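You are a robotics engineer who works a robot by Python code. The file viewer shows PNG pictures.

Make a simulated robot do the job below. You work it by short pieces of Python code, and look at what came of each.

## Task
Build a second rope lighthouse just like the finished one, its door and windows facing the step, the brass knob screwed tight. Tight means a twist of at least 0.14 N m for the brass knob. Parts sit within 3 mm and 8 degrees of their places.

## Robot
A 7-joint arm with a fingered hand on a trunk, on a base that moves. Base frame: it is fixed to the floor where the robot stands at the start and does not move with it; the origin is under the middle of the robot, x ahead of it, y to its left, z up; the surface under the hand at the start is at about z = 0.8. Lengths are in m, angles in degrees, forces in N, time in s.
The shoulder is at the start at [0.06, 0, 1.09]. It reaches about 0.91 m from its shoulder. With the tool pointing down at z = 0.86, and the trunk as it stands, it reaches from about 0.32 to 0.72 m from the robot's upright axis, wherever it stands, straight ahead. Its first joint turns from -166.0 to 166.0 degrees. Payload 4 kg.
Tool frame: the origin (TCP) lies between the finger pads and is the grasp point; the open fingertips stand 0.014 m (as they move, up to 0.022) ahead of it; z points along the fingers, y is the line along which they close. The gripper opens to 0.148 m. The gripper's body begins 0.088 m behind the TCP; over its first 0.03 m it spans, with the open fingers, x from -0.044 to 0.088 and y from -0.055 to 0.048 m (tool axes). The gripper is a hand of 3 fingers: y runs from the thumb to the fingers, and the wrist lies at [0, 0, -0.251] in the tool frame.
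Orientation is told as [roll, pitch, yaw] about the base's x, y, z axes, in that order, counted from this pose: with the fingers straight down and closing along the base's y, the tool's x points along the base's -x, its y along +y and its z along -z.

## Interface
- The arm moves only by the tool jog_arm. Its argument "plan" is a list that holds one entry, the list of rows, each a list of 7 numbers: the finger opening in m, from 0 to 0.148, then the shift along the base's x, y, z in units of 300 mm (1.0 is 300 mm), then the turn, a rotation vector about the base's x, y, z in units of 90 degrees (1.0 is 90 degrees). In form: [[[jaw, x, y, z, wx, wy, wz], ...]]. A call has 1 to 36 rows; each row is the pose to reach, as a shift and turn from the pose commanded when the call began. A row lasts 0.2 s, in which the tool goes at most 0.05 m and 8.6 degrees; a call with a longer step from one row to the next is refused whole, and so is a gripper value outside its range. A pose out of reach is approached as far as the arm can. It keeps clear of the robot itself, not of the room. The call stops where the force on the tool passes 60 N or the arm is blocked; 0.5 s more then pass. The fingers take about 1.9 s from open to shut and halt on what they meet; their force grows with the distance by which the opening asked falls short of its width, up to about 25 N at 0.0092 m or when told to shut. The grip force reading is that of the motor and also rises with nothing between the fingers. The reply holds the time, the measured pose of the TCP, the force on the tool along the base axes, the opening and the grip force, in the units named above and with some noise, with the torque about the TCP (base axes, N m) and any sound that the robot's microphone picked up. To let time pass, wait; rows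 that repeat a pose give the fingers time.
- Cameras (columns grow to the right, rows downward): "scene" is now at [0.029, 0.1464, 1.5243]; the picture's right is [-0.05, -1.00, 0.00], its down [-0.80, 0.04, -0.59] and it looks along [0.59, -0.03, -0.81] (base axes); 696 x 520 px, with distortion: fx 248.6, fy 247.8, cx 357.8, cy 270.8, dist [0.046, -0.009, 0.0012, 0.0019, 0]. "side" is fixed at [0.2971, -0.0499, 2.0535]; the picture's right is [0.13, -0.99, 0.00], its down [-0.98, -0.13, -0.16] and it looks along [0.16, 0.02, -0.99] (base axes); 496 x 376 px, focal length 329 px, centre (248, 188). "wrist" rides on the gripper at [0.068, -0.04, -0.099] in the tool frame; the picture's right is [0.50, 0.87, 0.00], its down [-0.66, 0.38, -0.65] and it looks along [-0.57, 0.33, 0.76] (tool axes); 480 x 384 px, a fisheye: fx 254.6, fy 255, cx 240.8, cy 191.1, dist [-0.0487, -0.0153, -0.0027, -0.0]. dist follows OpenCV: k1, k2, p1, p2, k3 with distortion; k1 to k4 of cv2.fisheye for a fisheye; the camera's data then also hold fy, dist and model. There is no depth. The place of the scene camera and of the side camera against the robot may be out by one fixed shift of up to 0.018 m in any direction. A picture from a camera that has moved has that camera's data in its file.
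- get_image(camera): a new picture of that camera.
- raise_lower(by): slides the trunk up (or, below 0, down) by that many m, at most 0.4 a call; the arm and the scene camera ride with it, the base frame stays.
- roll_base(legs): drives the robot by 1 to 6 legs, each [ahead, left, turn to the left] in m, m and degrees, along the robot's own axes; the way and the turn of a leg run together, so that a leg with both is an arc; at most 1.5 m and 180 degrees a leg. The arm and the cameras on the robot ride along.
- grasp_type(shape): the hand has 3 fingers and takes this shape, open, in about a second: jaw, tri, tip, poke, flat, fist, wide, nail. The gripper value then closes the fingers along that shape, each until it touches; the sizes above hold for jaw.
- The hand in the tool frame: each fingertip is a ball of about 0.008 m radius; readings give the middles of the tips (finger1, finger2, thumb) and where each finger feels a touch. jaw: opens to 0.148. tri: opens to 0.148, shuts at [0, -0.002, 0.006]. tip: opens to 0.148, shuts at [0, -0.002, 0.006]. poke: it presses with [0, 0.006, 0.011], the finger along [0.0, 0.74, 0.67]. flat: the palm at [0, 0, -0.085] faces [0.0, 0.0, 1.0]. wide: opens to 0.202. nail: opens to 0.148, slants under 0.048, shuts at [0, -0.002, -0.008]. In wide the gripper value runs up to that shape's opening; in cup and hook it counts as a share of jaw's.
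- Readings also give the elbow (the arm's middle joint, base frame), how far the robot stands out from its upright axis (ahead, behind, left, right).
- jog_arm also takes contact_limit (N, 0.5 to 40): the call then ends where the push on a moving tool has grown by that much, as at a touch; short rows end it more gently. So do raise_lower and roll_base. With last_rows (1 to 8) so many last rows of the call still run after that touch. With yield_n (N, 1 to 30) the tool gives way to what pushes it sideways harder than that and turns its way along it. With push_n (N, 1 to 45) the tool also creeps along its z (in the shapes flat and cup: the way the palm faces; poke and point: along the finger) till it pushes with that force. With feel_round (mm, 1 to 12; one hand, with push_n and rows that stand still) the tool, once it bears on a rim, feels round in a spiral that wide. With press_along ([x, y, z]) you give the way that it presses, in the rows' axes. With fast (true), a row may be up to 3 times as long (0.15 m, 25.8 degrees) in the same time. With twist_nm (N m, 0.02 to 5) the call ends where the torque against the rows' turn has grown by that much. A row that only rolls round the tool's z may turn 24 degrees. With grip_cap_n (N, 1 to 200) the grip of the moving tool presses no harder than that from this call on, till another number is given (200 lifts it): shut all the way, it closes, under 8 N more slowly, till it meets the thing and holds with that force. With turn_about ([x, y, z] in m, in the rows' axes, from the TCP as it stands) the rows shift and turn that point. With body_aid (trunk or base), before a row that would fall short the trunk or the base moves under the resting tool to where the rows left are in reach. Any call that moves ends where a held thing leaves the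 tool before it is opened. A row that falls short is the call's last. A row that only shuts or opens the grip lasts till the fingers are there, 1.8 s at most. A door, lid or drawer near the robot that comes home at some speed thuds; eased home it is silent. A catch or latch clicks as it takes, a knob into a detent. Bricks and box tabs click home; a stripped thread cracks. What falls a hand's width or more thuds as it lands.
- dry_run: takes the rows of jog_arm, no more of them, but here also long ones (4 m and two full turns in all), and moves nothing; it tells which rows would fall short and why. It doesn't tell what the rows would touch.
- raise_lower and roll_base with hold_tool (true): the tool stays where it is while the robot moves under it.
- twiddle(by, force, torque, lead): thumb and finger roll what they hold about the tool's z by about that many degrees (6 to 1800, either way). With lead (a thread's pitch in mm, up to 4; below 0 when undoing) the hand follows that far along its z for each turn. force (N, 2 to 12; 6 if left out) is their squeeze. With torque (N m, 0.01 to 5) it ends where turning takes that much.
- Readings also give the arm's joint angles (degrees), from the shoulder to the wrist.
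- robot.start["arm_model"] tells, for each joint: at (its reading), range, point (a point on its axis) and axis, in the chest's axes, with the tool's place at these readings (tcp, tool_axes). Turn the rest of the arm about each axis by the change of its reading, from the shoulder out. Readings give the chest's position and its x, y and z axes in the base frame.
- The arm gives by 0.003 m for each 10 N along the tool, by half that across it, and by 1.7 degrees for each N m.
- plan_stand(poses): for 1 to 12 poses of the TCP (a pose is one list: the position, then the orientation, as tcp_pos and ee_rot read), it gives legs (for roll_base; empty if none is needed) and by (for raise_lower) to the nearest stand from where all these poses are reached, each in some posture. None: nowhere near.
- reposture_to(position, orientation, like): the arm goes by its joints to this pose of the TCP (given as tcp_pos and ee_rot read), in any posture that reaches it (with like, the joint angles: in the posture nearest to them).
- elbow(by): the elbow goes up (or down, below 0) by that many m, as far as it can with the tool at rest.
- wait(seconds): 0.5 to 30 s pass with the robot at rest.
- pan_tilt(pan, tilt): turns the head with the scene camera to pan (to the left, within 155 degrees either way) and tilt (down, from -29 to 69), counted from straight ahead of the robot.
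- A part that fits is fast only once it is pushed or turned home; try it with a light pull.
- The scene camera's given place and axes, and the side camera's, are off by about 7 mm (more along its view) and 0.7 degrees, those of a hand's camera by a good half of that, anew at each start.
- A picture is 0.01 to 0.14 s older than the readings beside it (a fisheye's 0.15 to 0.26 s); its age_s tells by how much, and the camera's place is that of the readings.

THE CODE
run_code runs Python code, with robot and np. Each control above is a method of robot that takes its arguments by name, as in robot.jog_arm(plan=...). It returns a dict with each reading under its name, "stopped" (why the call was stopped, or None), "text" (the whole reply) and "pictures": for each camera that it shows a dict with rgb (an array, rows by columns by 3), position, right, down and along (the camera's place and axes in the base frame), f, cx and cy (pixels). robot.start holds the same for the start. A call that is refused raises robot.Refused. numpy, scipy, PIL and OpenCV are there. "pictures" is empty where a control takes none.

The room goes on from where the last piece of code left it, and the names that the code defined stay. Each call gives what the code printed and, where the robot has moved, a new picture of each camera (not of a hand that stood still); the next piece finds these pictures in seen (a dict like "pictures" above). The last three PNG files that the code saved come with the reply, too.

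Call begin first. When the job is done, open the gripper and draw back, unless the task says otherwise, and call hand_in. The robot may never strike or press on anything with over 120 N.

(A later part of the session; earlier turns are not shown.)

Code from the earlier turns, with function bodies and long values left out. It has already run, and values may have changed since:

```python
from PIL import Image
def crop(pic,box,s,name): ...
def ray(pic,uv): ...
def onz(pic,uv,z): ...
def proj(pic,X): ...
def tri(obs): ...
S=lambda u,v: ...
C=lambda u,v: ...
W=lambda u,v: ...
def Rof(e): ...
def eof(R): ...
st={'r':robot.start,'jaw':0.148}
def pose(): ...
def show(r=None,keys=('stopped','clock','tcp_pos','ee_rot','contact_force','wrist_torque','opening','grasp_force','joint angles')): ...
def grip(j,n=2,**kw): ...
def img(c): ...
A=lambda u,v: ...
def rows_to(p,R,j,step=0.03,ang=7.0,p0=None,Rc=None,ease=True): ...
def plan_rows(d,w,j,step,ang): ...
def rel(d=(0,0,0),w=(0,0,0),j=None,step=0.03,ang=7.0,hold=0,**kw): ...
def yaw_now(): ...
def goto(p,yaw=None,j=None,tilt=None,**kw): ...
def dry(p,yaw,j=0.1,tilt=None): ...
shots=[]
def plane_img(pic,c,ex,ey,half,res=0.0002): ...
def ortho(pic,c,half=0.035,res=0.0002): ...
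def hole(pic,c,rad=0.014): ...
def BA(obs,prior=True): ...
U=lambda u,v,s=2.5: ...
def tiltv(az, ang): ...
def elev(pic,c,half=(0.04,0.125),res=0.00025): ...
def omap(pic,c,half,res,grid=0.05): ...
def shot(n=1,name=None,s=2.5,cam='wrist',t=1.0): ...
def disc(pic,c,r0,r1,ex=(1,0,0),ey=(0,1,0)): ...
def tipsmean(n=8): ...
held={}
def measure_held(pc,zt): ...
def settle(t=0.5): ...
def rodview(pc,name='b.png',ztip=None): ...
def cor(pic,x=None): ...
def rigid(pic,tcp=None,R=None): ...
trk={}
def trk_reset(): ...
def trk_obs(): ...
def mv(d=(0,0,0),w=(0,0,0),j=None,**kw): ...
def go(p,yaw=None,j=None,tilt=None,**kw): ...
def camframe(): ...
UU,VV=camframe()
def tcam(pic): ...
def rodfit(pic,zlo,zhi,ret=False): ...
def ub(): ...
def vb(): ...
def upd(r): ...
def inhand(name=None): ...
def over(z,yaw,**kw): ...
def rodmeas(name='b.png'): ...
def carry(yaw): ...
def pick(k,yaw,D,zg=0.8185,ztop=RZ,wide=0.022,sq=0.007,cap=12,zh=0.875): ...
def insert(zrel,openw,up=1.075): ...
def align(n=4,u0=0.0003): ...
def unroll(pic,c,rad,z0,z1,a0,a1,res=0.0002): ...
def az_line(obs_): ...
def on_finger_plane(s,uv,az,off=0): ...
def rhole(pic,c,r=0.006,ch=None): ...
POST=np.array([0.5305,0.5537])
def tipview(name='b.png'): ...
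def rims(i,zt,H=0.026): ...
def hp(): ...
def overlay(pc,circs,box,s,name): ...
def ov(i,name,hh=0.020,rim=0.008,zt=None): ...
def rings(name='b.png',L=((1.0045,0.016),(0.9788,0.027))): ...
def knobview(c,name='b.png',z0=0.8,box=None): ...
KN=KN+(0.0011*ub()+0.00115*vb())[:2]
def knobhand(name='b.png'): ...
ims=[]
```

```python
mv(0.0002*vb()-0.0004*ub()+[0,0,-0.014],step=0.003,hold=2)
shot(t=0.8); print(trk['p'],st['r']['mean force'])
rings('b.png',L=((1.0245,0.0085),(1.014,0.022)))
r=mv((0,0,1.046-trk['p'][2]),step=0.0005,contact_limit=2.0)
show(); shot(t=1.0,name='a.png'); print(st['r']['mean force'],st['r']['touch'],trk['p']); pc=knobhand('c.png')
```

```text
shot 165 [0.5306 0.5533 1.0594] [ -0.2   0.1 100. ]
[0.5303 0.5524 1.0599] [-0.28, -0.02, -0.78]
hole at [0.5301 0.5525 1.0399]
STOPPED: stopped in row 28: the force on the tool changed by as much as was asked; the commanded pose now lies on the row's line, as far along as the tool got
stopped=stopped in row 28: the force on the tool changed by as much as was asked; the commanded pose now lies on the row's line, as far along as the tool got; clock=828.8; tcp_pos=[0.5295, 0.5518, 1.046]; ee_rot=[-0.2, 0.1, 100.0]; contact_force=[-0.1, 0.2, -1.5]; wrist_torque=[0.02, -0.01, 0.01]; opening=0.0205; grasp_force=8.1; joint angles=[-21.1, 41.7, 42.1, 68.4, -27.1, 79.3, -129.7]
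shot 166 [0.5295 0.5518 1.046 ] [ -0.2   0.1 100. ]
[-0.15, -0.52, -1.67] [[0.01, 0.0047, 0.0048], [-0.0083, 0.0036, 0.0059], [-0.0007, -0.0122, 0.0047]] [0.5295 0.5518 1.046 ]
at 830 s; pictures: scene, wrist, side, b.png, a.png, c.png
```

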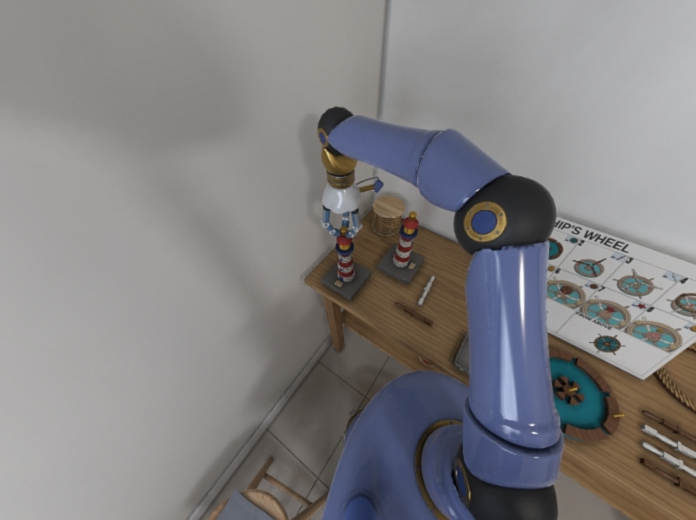

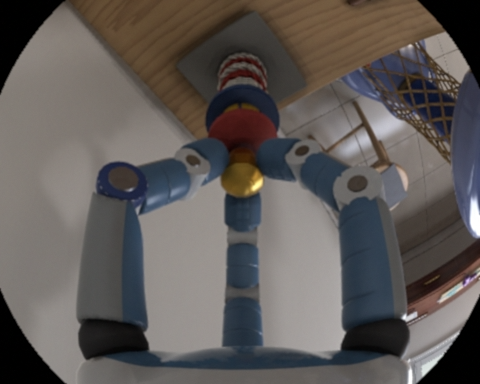

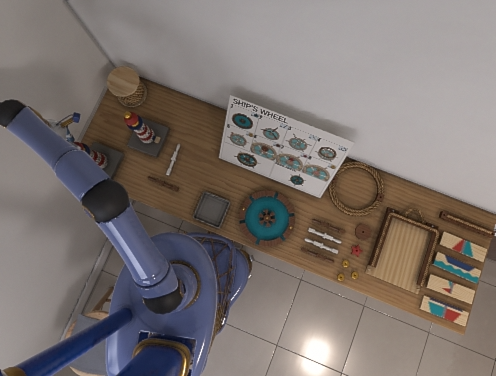

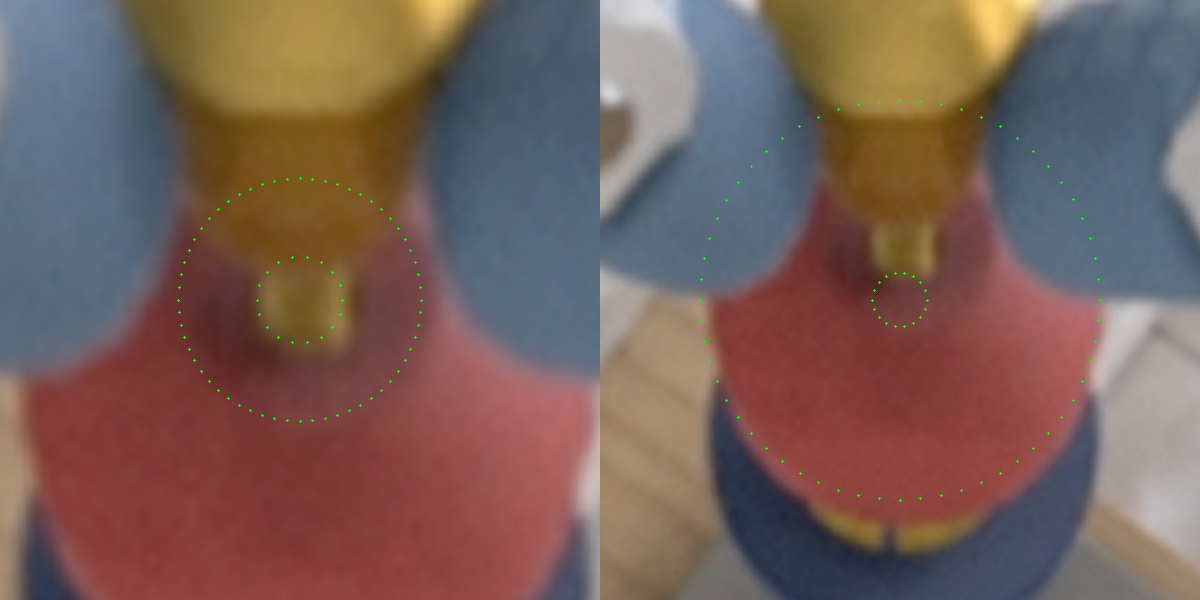

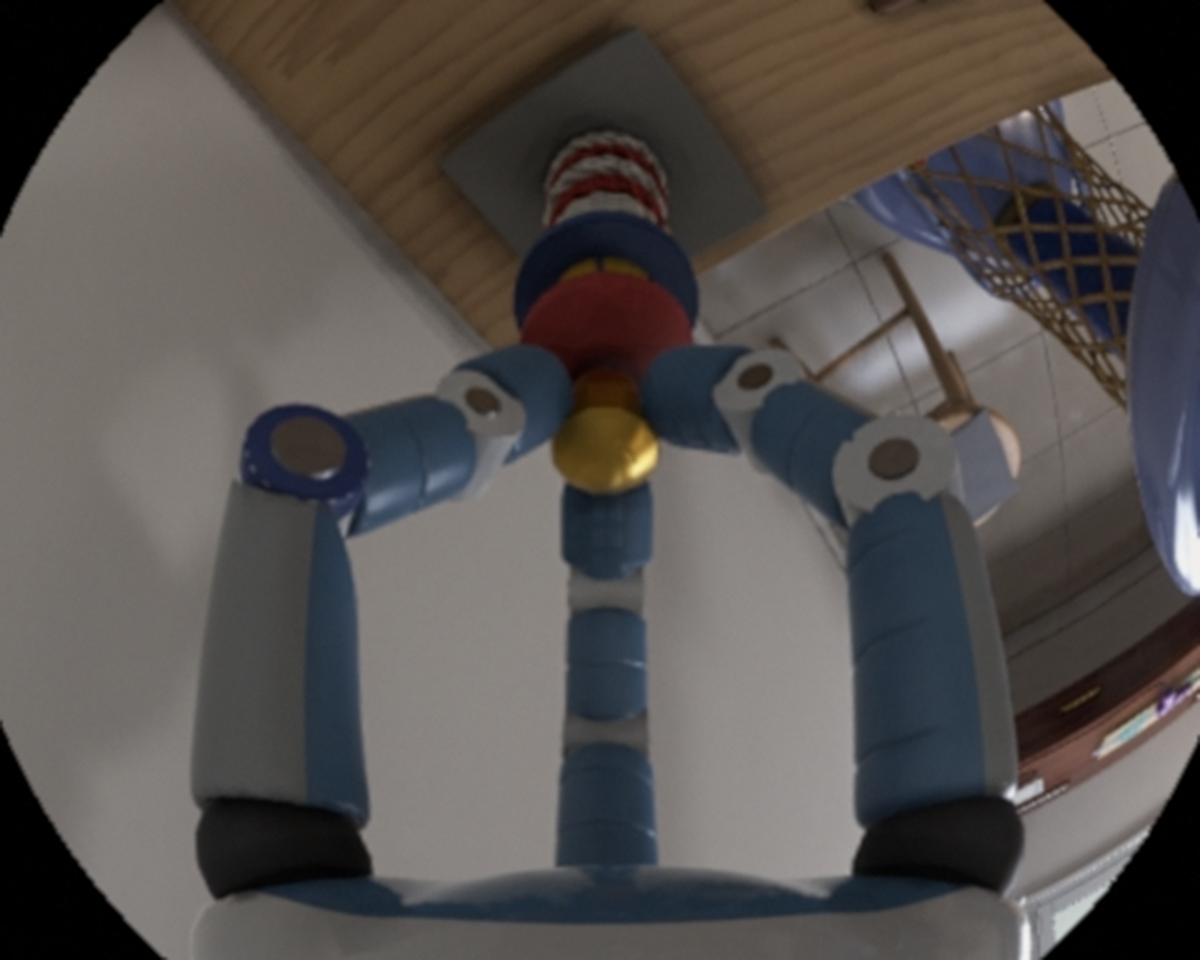

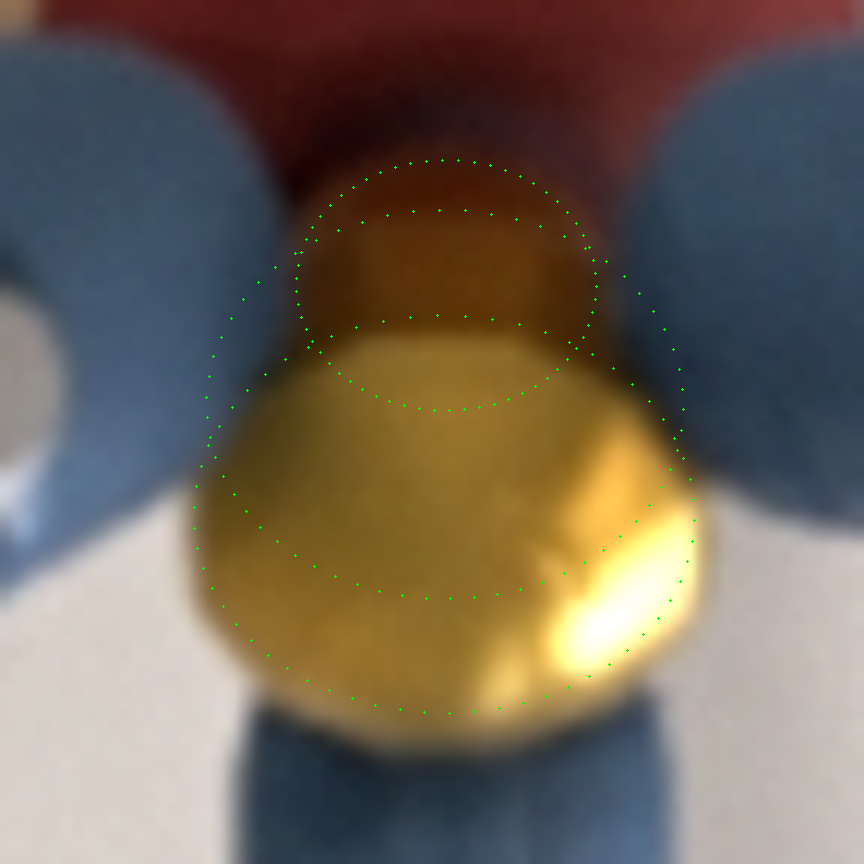

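```python
def ft(n=6):
    F=[];T=[];P=[]
    for i in range(n):
        r=upd(robot.wait(seconds=0.5)); F.append(r['mean force']); T.append(r['wrist_torque']); P.append(r['tcp_pos'])
    print('F',np.mean(F,0).round(2),'T',np.mean(T,0).round(3),'+-',(np.std(np.array(T)[:,2])/np.sqrt(n)).round(3),'p',np.mean(P,0),'rot',r['ee_rot'],'open',r['opening'],'grip',r['grasp_force'])
    return np.mean(F,0),np.mean(T,0)
ft()
def turn(deg,ang=5.0,**kw):
    r=rel((0,0,0),(0,0,deg),ang=ang,**kw); print(r['text'].split('\n')[0] if r['stopped'] else '', r['tcp_pos'],r['ee_rot'],r['contact_force'],r['wrist_torque'])
    settle(); trk_reset(); y=yaw_now(); st['yaw']=y+360*np.round((st['yaw']+deg/2-y)/360); return r
r=turn(-45,push_n=2,twist_nm=0.1); print(r['text'])
ft(); shot(name='a.png',t=0.5); pc=knobhand('c.png')
```

```text
F [-0.21 -0.62 -1.61] T [0.02  0.007 0.013] +- 0.011 p [0.5295 0.5518 1.046 ] rot [-0.2, 0.1, 100.0] open 0.0203 grip 8.3
 [0.5306, 0.5527, 1.0461] [0.1, 0.0, 55.2] [-1.0, 1.3, 2.1] [0.01, -0.05, 0.03]
clock: 835.5
tcp_pos: [0.5306, 0.5527, 1.0461]
ee_rot: [0.1, 0.0, 55.2]
contact_force: [-1.0, 1.3, 2.1]
wrist_torque: [0.01, -0.05, 0.03]
opening: 0.0203
grasp_force: 12.2
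shape: tip
fingertips: [[0.0121, 0.0078, 0.0053], [-0.0142, 0.0083, 0.0052], [0.0003, -0.0163, 0.005]]
touch: [[0.009, 0.0053, 0.0052], [-0.0103, 0.005, 0.0055], [0.0001, -0.0119, 0.0052]]
joint angles: [-25.5, 39.6, 33.0, 68.3, -20.6, 77.7, -88.8]
elbow: [0.3423, 0.2905, 1.3325]
joints allow a turn about the tool's z of: [290.0, -100.0]
trunk travel left (down, up): [-0.528, 0.062]
robot x, y, heading: [0.0755, 0.1701, -0.1]
stands out: [0.511, 0.331, 0.445, 0.302]
chest position: [0.0753, 0.1698, 1.0932]
chest axes: [[1.0, -0.0047, 0.0], [0.0047, 1.0, -0.0003], [0.0, 0.0003, 1.0]]
head pan, tilt: [19.9, 55.0]
F [-0.42  2.74  1.62] T [ 0.01  -0.008  0.005] +- 0.007 p [0.5305 0.5528 1.046 ] rot [0.2, 0.0, 55.2] open 0.0203 grip 12.3
shot 167 [0.5305 0.5528 1.046 ] [ 0.2  0.  55.2]
at 840 s; pictures: scene, wrist, side, a.png, c.png
```

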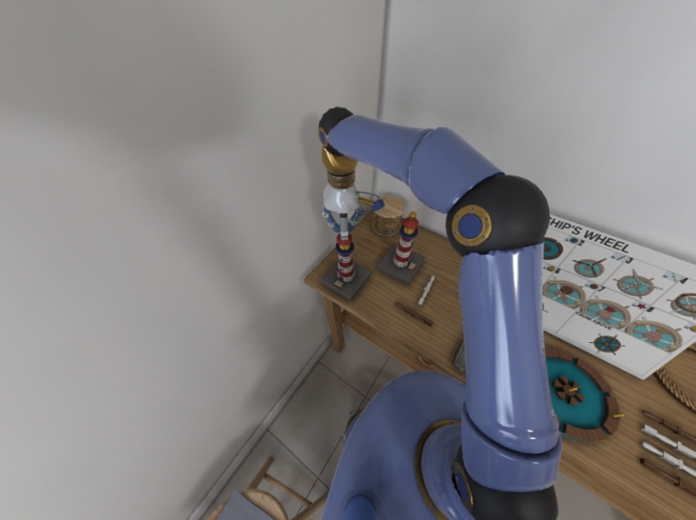

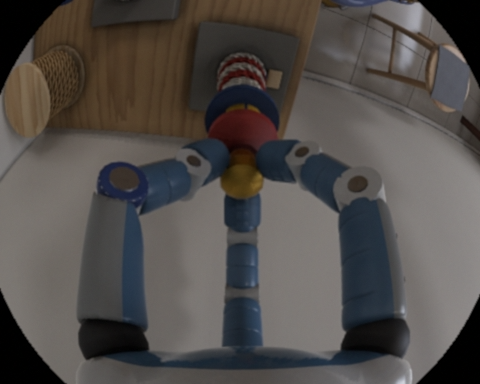

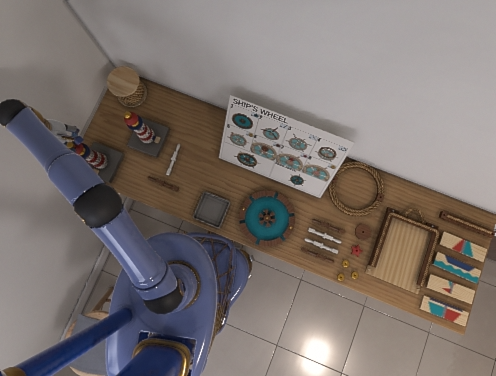

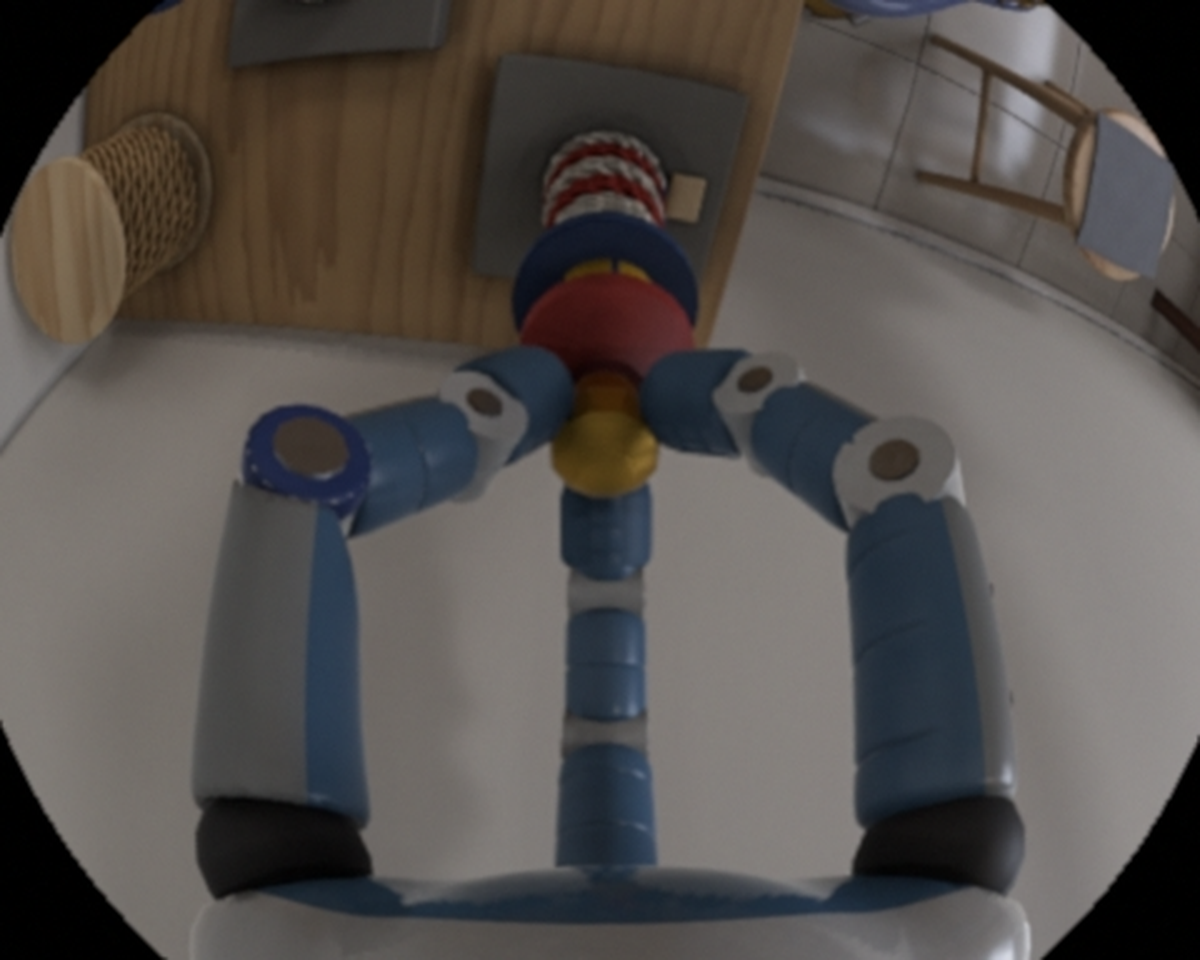

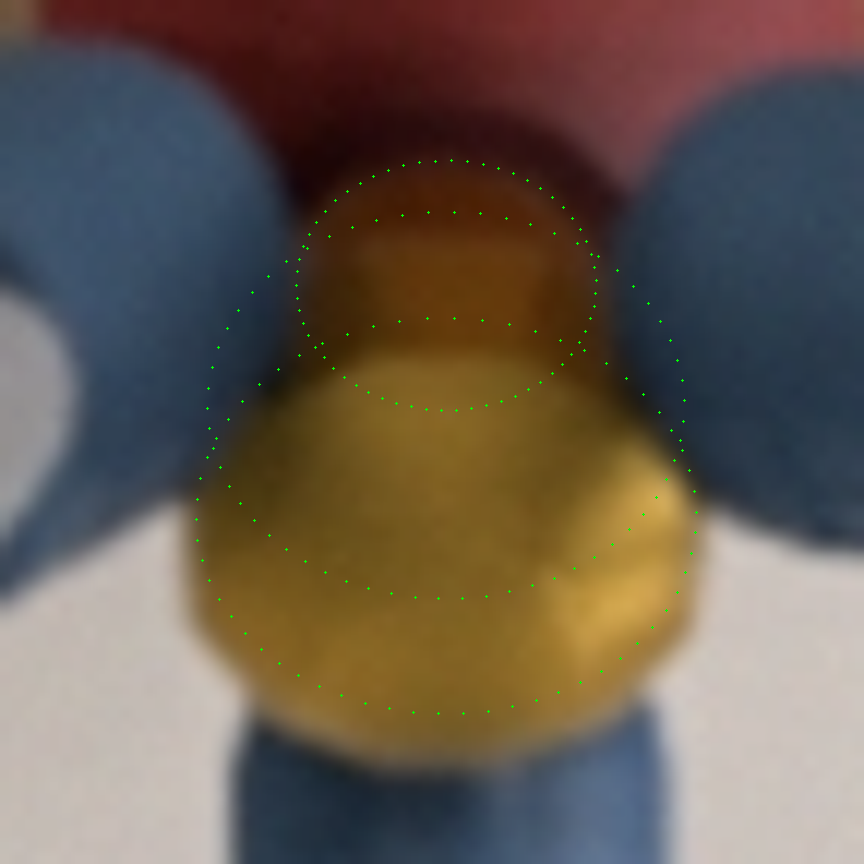

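```python
def ease(F,k=0.00018):
    if np.hypot(F[0],F[1])>1.0:
        rel((F[0]*k,F[1]*k,0),hold=1); F,T=ft(2)
    return F
F=ease(np.array([-0.42,2.74,1.6]))
for i in range(3):
    r=turn(-45,push_n=2,twist_nm=0.1)
    F,T=ft(4)
    if r['stopped']: break
    F=ease(F)
shot(name='a.png',t=0.5); pc=knobhand('c.png'); print(st['yaw'])
```

```text
F [0.08 0.97 1.27] T [-0.005 -0.02  -0.03 ] +- 0.007 p [0.5306 0.553  1.0461] rot [0.2, 0.0, 55.2] open 0.0208 grip 8.4
 [0.531, 0.5527, 1.0461] [0.2, -0.2, 10.1] [2.1, 2.1, 0.7] [-0.01, 0.02, 0.01]
F [2.46 1.83 1.3 ] T [ 0.028 -0.02   0.02 ] +- 0.007 p [0.5309 0.5527 1.0461] rot [0.2, -0.2, 10.1] open 0.0208 grip 12.1
F [0.18 2.24 1.1 ] T [0.02  0.01  0.035] +- 0.011 p [0.5311 0.5527 1.0461] rot [0.3, -0.1, 10.1] open 0.0208 grip 11.8
 [0.5309, 0.5533, 1.0462] [0.3, 0.1, -34.9] [2.4, 1.6, 0.9] [0.01, -0.02, 0.02]
F [2.53 0.97 1.08] T [-0.005  0.     0.032] +- 0.009 p [0.5309 0.5533 1.0462] rot [0.3, -0.1, -35.0] open 0.0206 grip 12.3
F [0.97 0.1  1.68] T [0.005 0.005 0.025] +- 0.011 p [0.5311 0.5534 1.0465] rot [0.3, 0.2, -35.0] open 0.0205 grip 8.4
 [0.5322, 0.5537, 1.047] [0.2, 0.1, -80.0] [0.4, -0.9, 1.7] [0.0, -0.02, 0.03]
F [ 0.98 -0.01  1.24] T [0.    0.    0.015] +- 0.013 p [0.5323 0.5537 1.0469] rot [0.3, 0.1, -79.9] open 0.0212 grip 8.3
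shot 168 [0.5323 0.5537 1.0469] [  0.3   0.1 -79.9]
-79.89999999999999
at 860 s; pictures: scene, wrist, side, a.png, c.png
```

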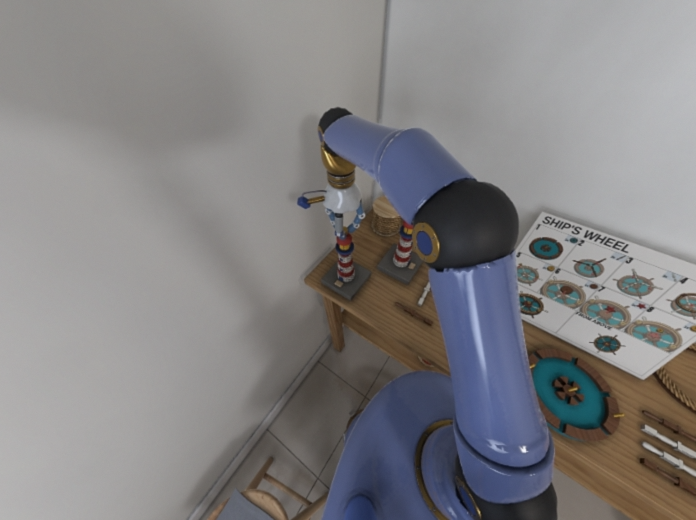

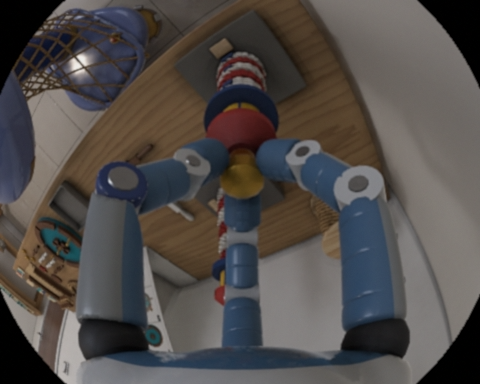

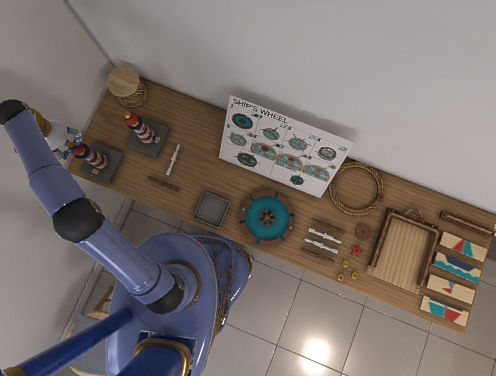

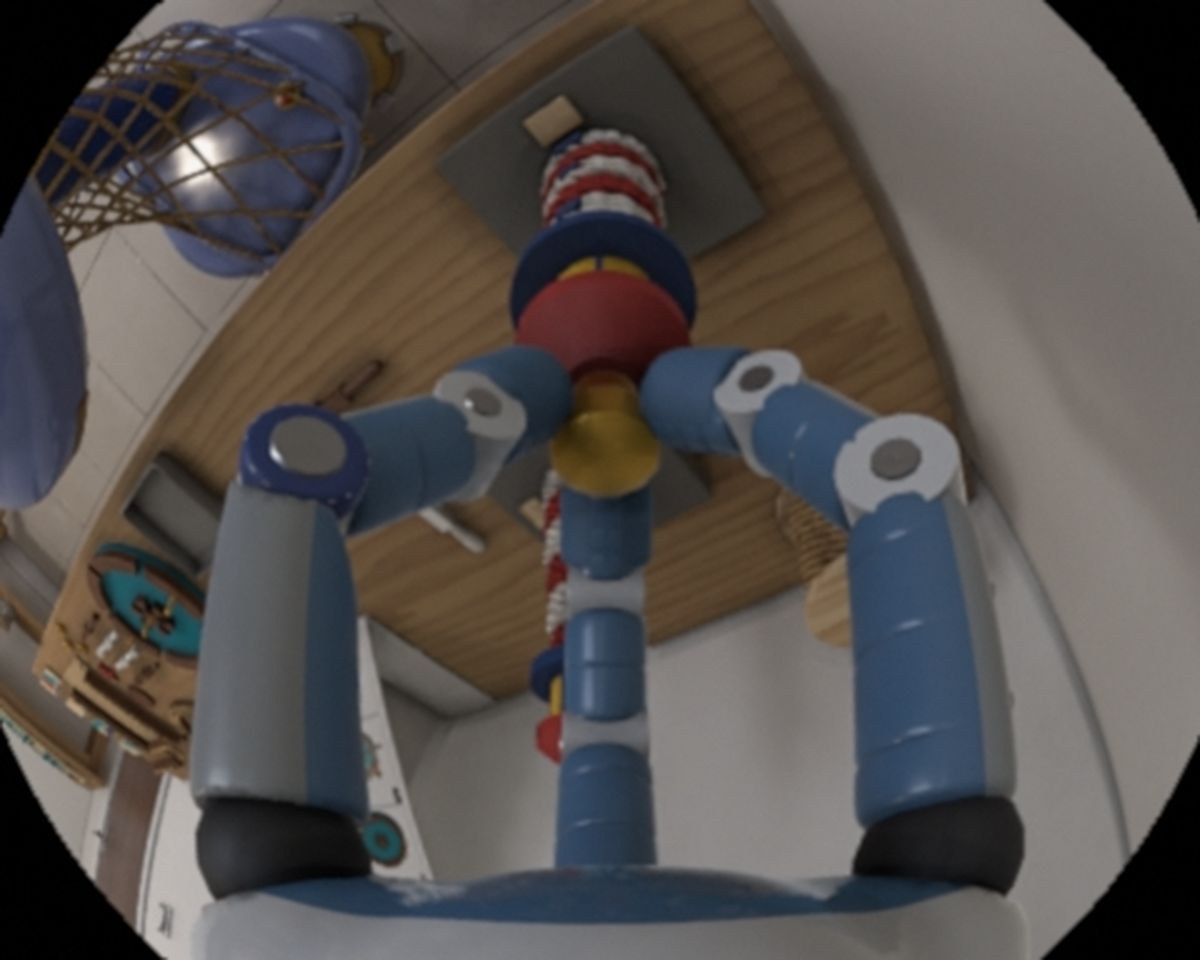

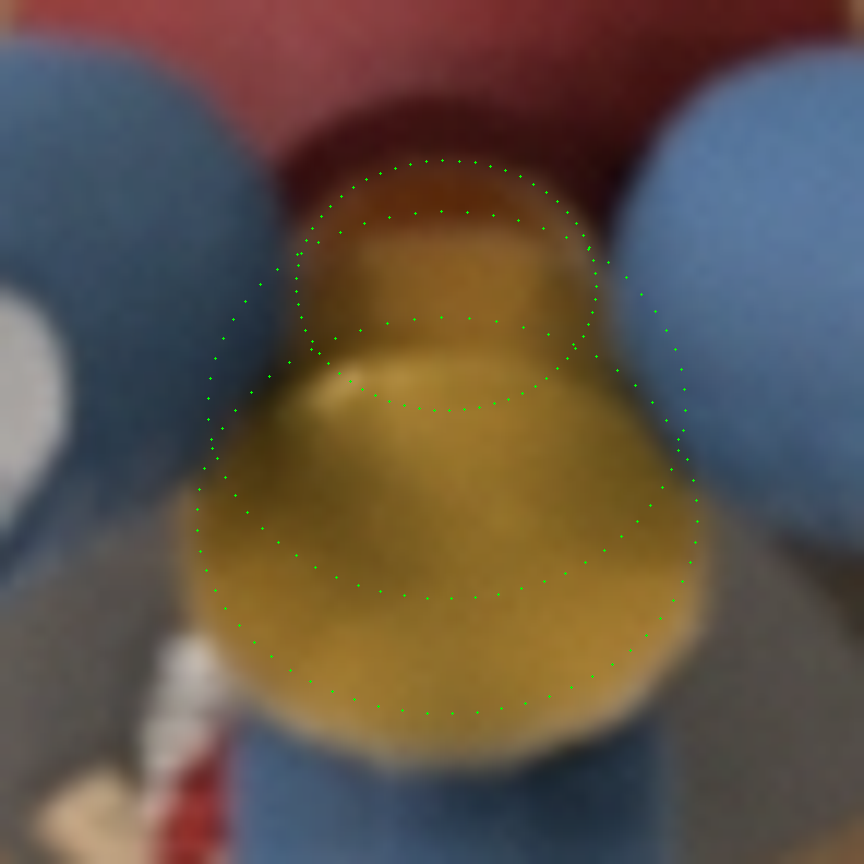

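```python
r=rel((0,0,0.003),step=0.0004,contact_limit=3.0); show(); F,T=ft(3)
shot(t=0.5); pc=knobhand('c.png')
```

```text
STOPPED: stopped in row 8: the force on the tool changed by as much as was asked; the commanded pose now lies on the row's line, as far along as the tool got
stopped=stopped in row 8: the force on the tool changed by as much as was asked; the commanded pose now lies on the row's line, as far along as the tool got; clock=862.4; tcp_pos=[0.5322, 0.5537, 1.0471]; ee_rot=[0.3, 0.1, -79.9]; contact_force=[2.2, 0.6, -2.3]; wrist_torque=[0.03, -0.06, 0.0]; opening=0.0208; grasp_force=11.8; joint angles=[-41.0, 36.2, 5.5, 68.5, -3.5, 75.2, 36.0]
F [ 2.55  0.05 -2.28] T [ 0.    -0.027  0.007] +- 0.012 p [0.5321 0.5537 1.0471] rot [0.3, 0.1, -79.9] open 0.0208 grip 11.8
shot 169 [0.5321 0.5537 1.0471] [  0.3   0.1 -79.9]
at 864 s; pictures: scene, wrist, side, c.png
```

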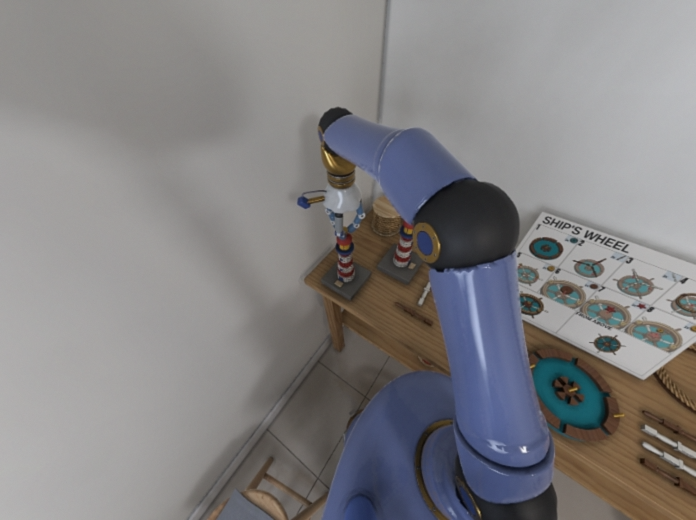

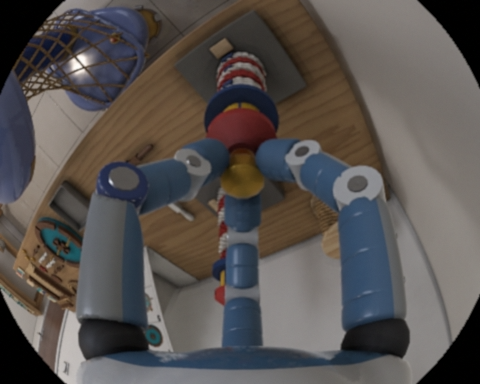

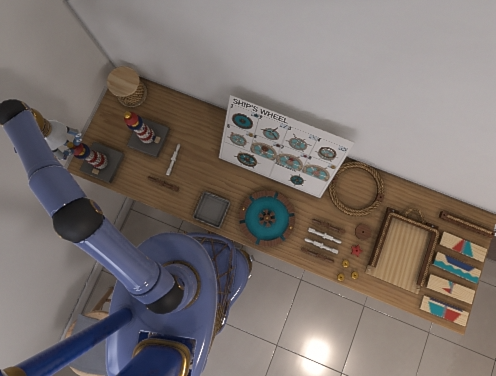

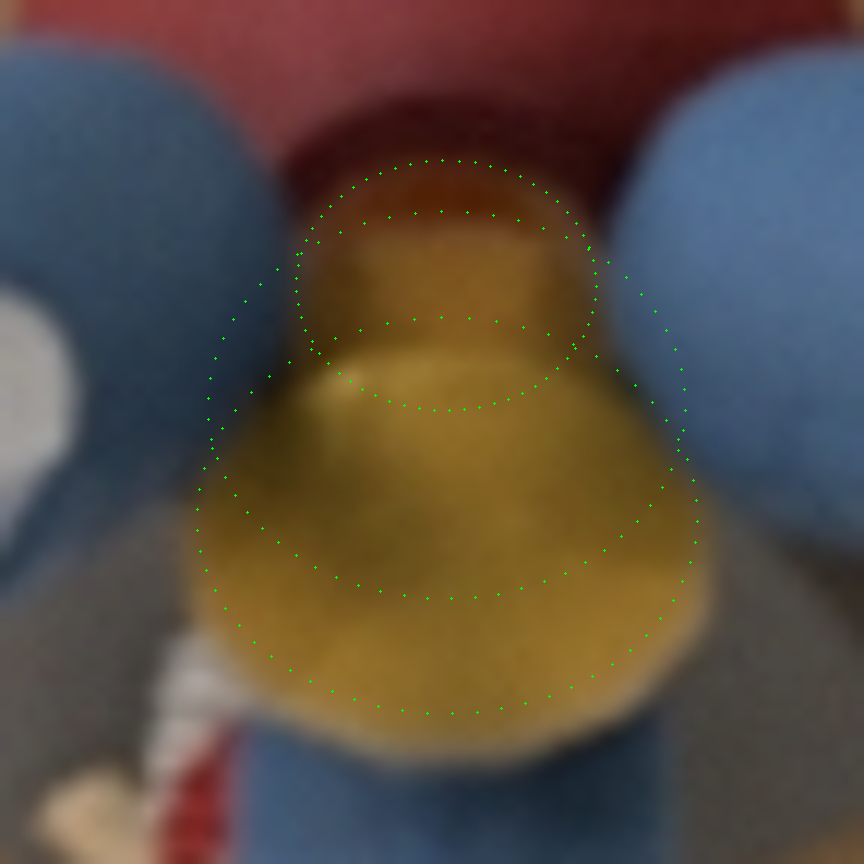

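```python
rel((0.0003,0,-0.0004),hold=1); ft(2)
def rewind(yaw=64,z=None,xy=(0.5306,0.5531)):
    grip(0.036,3); settle(); trk_reset(); z=trk['p'][2] if z is None else z
    go((xy[0],xy[1],z),yaw,ang=8,hold=1); settle(); show()
rewind(64,z=1.0462)
shot(t=0.5,name='a.png'); pc=knobview(POST,'b.png',z0=1.026)
```

```text
F [ 0.6  -0.36  1.29] T [ 0.     0.02  -0.005] +- 0.004 p [0.5323 0.5537 1.0471] rot [0.2, 0.1, -79.9] open 0.0202 grip 8.3
stopped=None; clock=873.1; tcp_pos=[0.5315, 0.5515, 1.0453]; ee_rot=[-0.2, -0.2, 64.0]; contact_force=[0.4, 0.6, 0.3]; wrist_torque=[-0.01, -0.01, 0.03]; opening=0.0362; grasp_force=0.0; joint angles=[-24.7, 39.8, 34.5, 68.8, -21.8, 77.5, -96.9]
shot 170 [0.5314 0.5515 1.0452] [-0.2 -0.2 64. ]
at 874 s; pictures: scene, wrist, side, a.png, b.png
```

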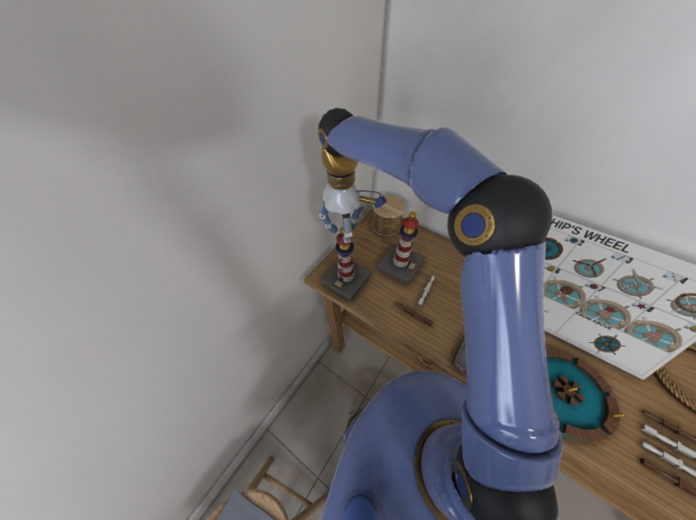

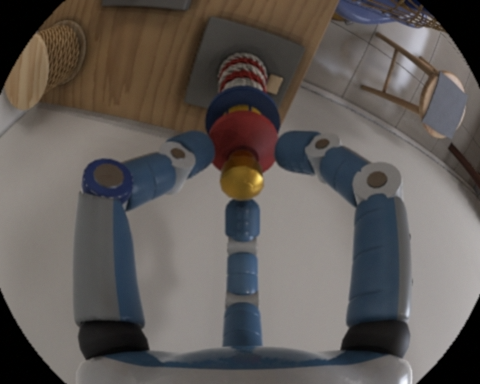

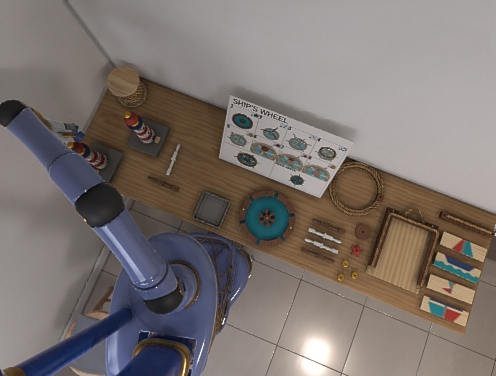

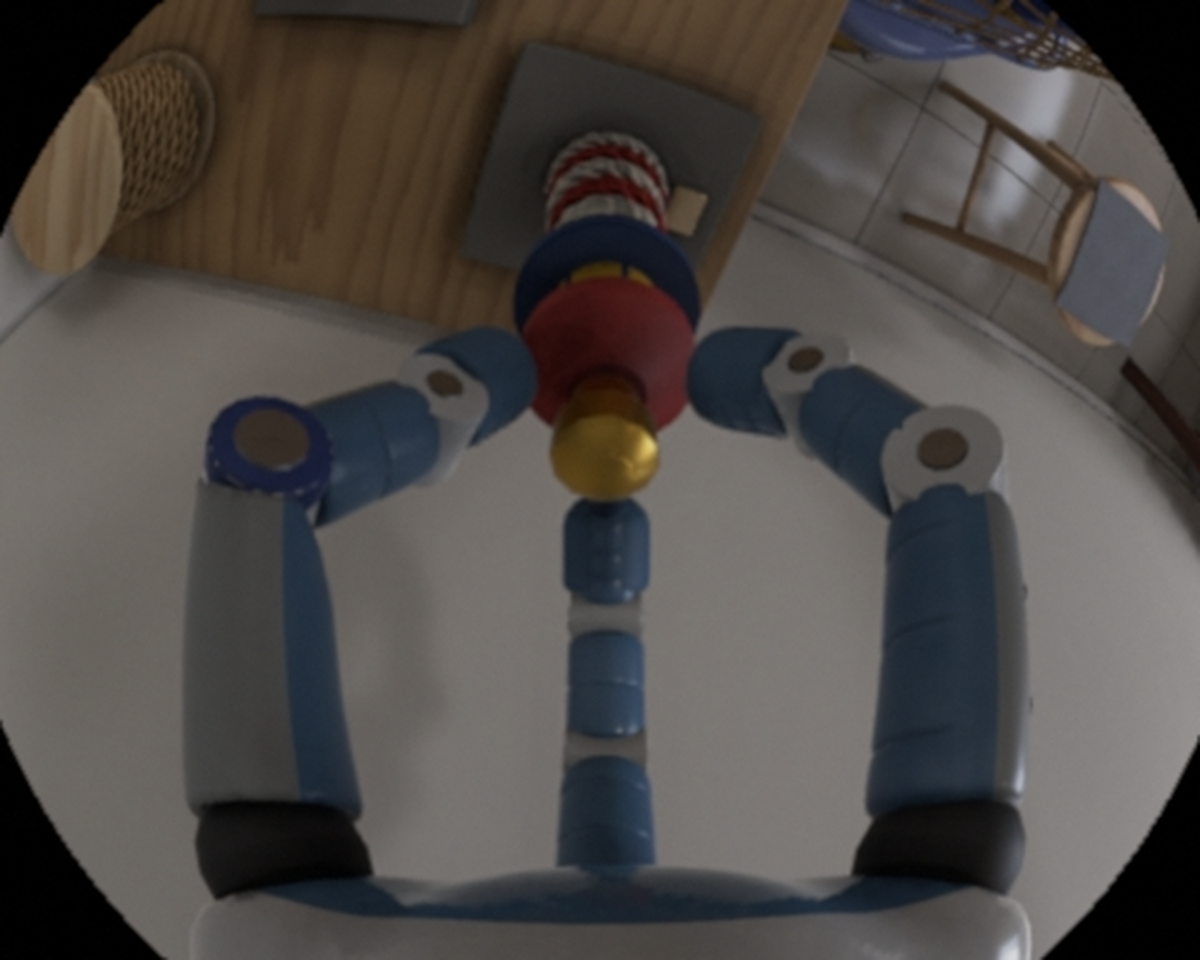

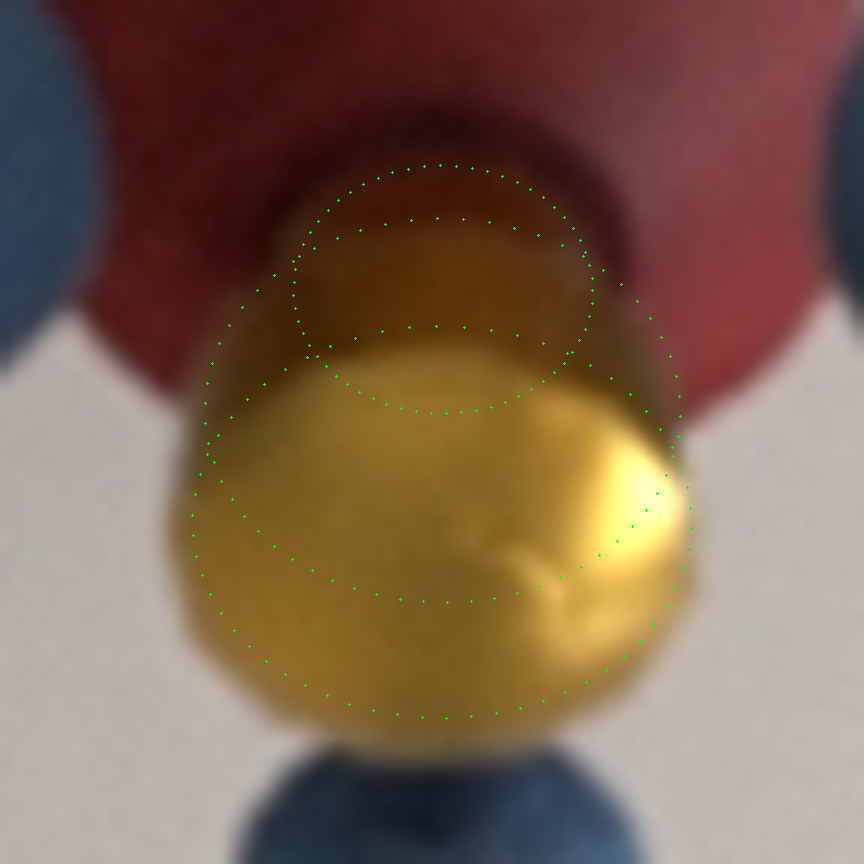

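```python
tot=180
def stroke(n=3,deg=-48,tw=0.1,push=2):
    global tot
    for i in range(n):
        y0=st['yaw']; r=turn(deg,push_n=push,twist_nm=tw); stp=r['stopped']; tot+=y0-st['yaw']
        F,T=ft(3)
        if stp: print('total',tot); return stp
        F=ease(F)
    print('total',tot)
rel((0,0.0006,0),hold=1)
grip(0.008,5,grip_cap_n=12); F,T=ft(3); F=ease(F)
s=stroke()
shot(t=0.5,name='a.png'); pc=knobhand('c.png')
```

```text
F [ 1.26 -1.3   0.06] T [-0.007 -0.027  0.013] +- 0.01 p [0.5308 0.5527 1.0439] rot [-0.2, -0.2, 64.0] open 0.022 grip 11.7
F [ 1.47 -0.02  0.24] T [0.02 0.02 0.  ] +- 0.0 p [0.5304 0.5527 1.0443] rot [-0.2, -0.2, 64.0] open 0.0211 grip 11.9
 [0.5308, 0.5528, 1.0437] [-0.1, -0.3, 16.1] [2.2, 1.8, 1.3] [0.03, -0.05, 0.0]
F [2.95 2.77 1.13] T [-0.    -0.027  0.02 ] +- 0.008 p [0.5308 0.5528 1.0435] rot [-0.1, -0.2, 16.0] open 0.0218 grip 12.1
F [0.82 0.87 1.05] T [ 0.    -0.025 -0.005] +- 0.011 p [0.531  0.5531 1.0435] rot [-0.1, -0.2, 16.1] open 0.0219 grip 11.5
 [0.533, 0.5529, 1.0445] [-0.1, -0.4, -31.9] [2.5, 0.7, 3.2] [-0.02, 0.0, 0.01]
F [1.97 0.88 2.84] T [0.023 0.007 0.   ] +- 0.008 p [0.533  0.553  1.0445] rot [-0.1, -0.4, -31.9] open 0.0225 grip 11.8
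F [2.14 0.88 2.96] T [ 0.025 -0.025 -0.005] +- 0.018 p [0.5329 0.5531 1.0445] rot [-0.1, -0.4, -31.9] open 0.0224 grip 11.9
 [0.5326, 0.5524, 1.0443] [0.0, 0.1, -80.1] [3.3, -1.3, 2.5] [0.0, -0.02, 0.02]
F [ 2.95 -2.26  2.91] T [ 0.01  -0.003  0.027] +- 0.018 p [0.5326 0.5524 1.0442] rot [-0.1, 0.1, -80.1] open 0.0225 grip 12.5
F [ 1.2  -3.02  1.25] T [-0.02   0.025  0.03 ] +- 0.0 p [0.5327 0.5524 1.0443] rot [-0.1, 0.1, -80.1] open 0.0225 grip 11.7
total 324.2
shot 171 [0.5327 0.5524 1.0443] [ -0.1   0.1 -80.1]
at 899 s; pictures: scene, wrist, side, a.png, c.png
```

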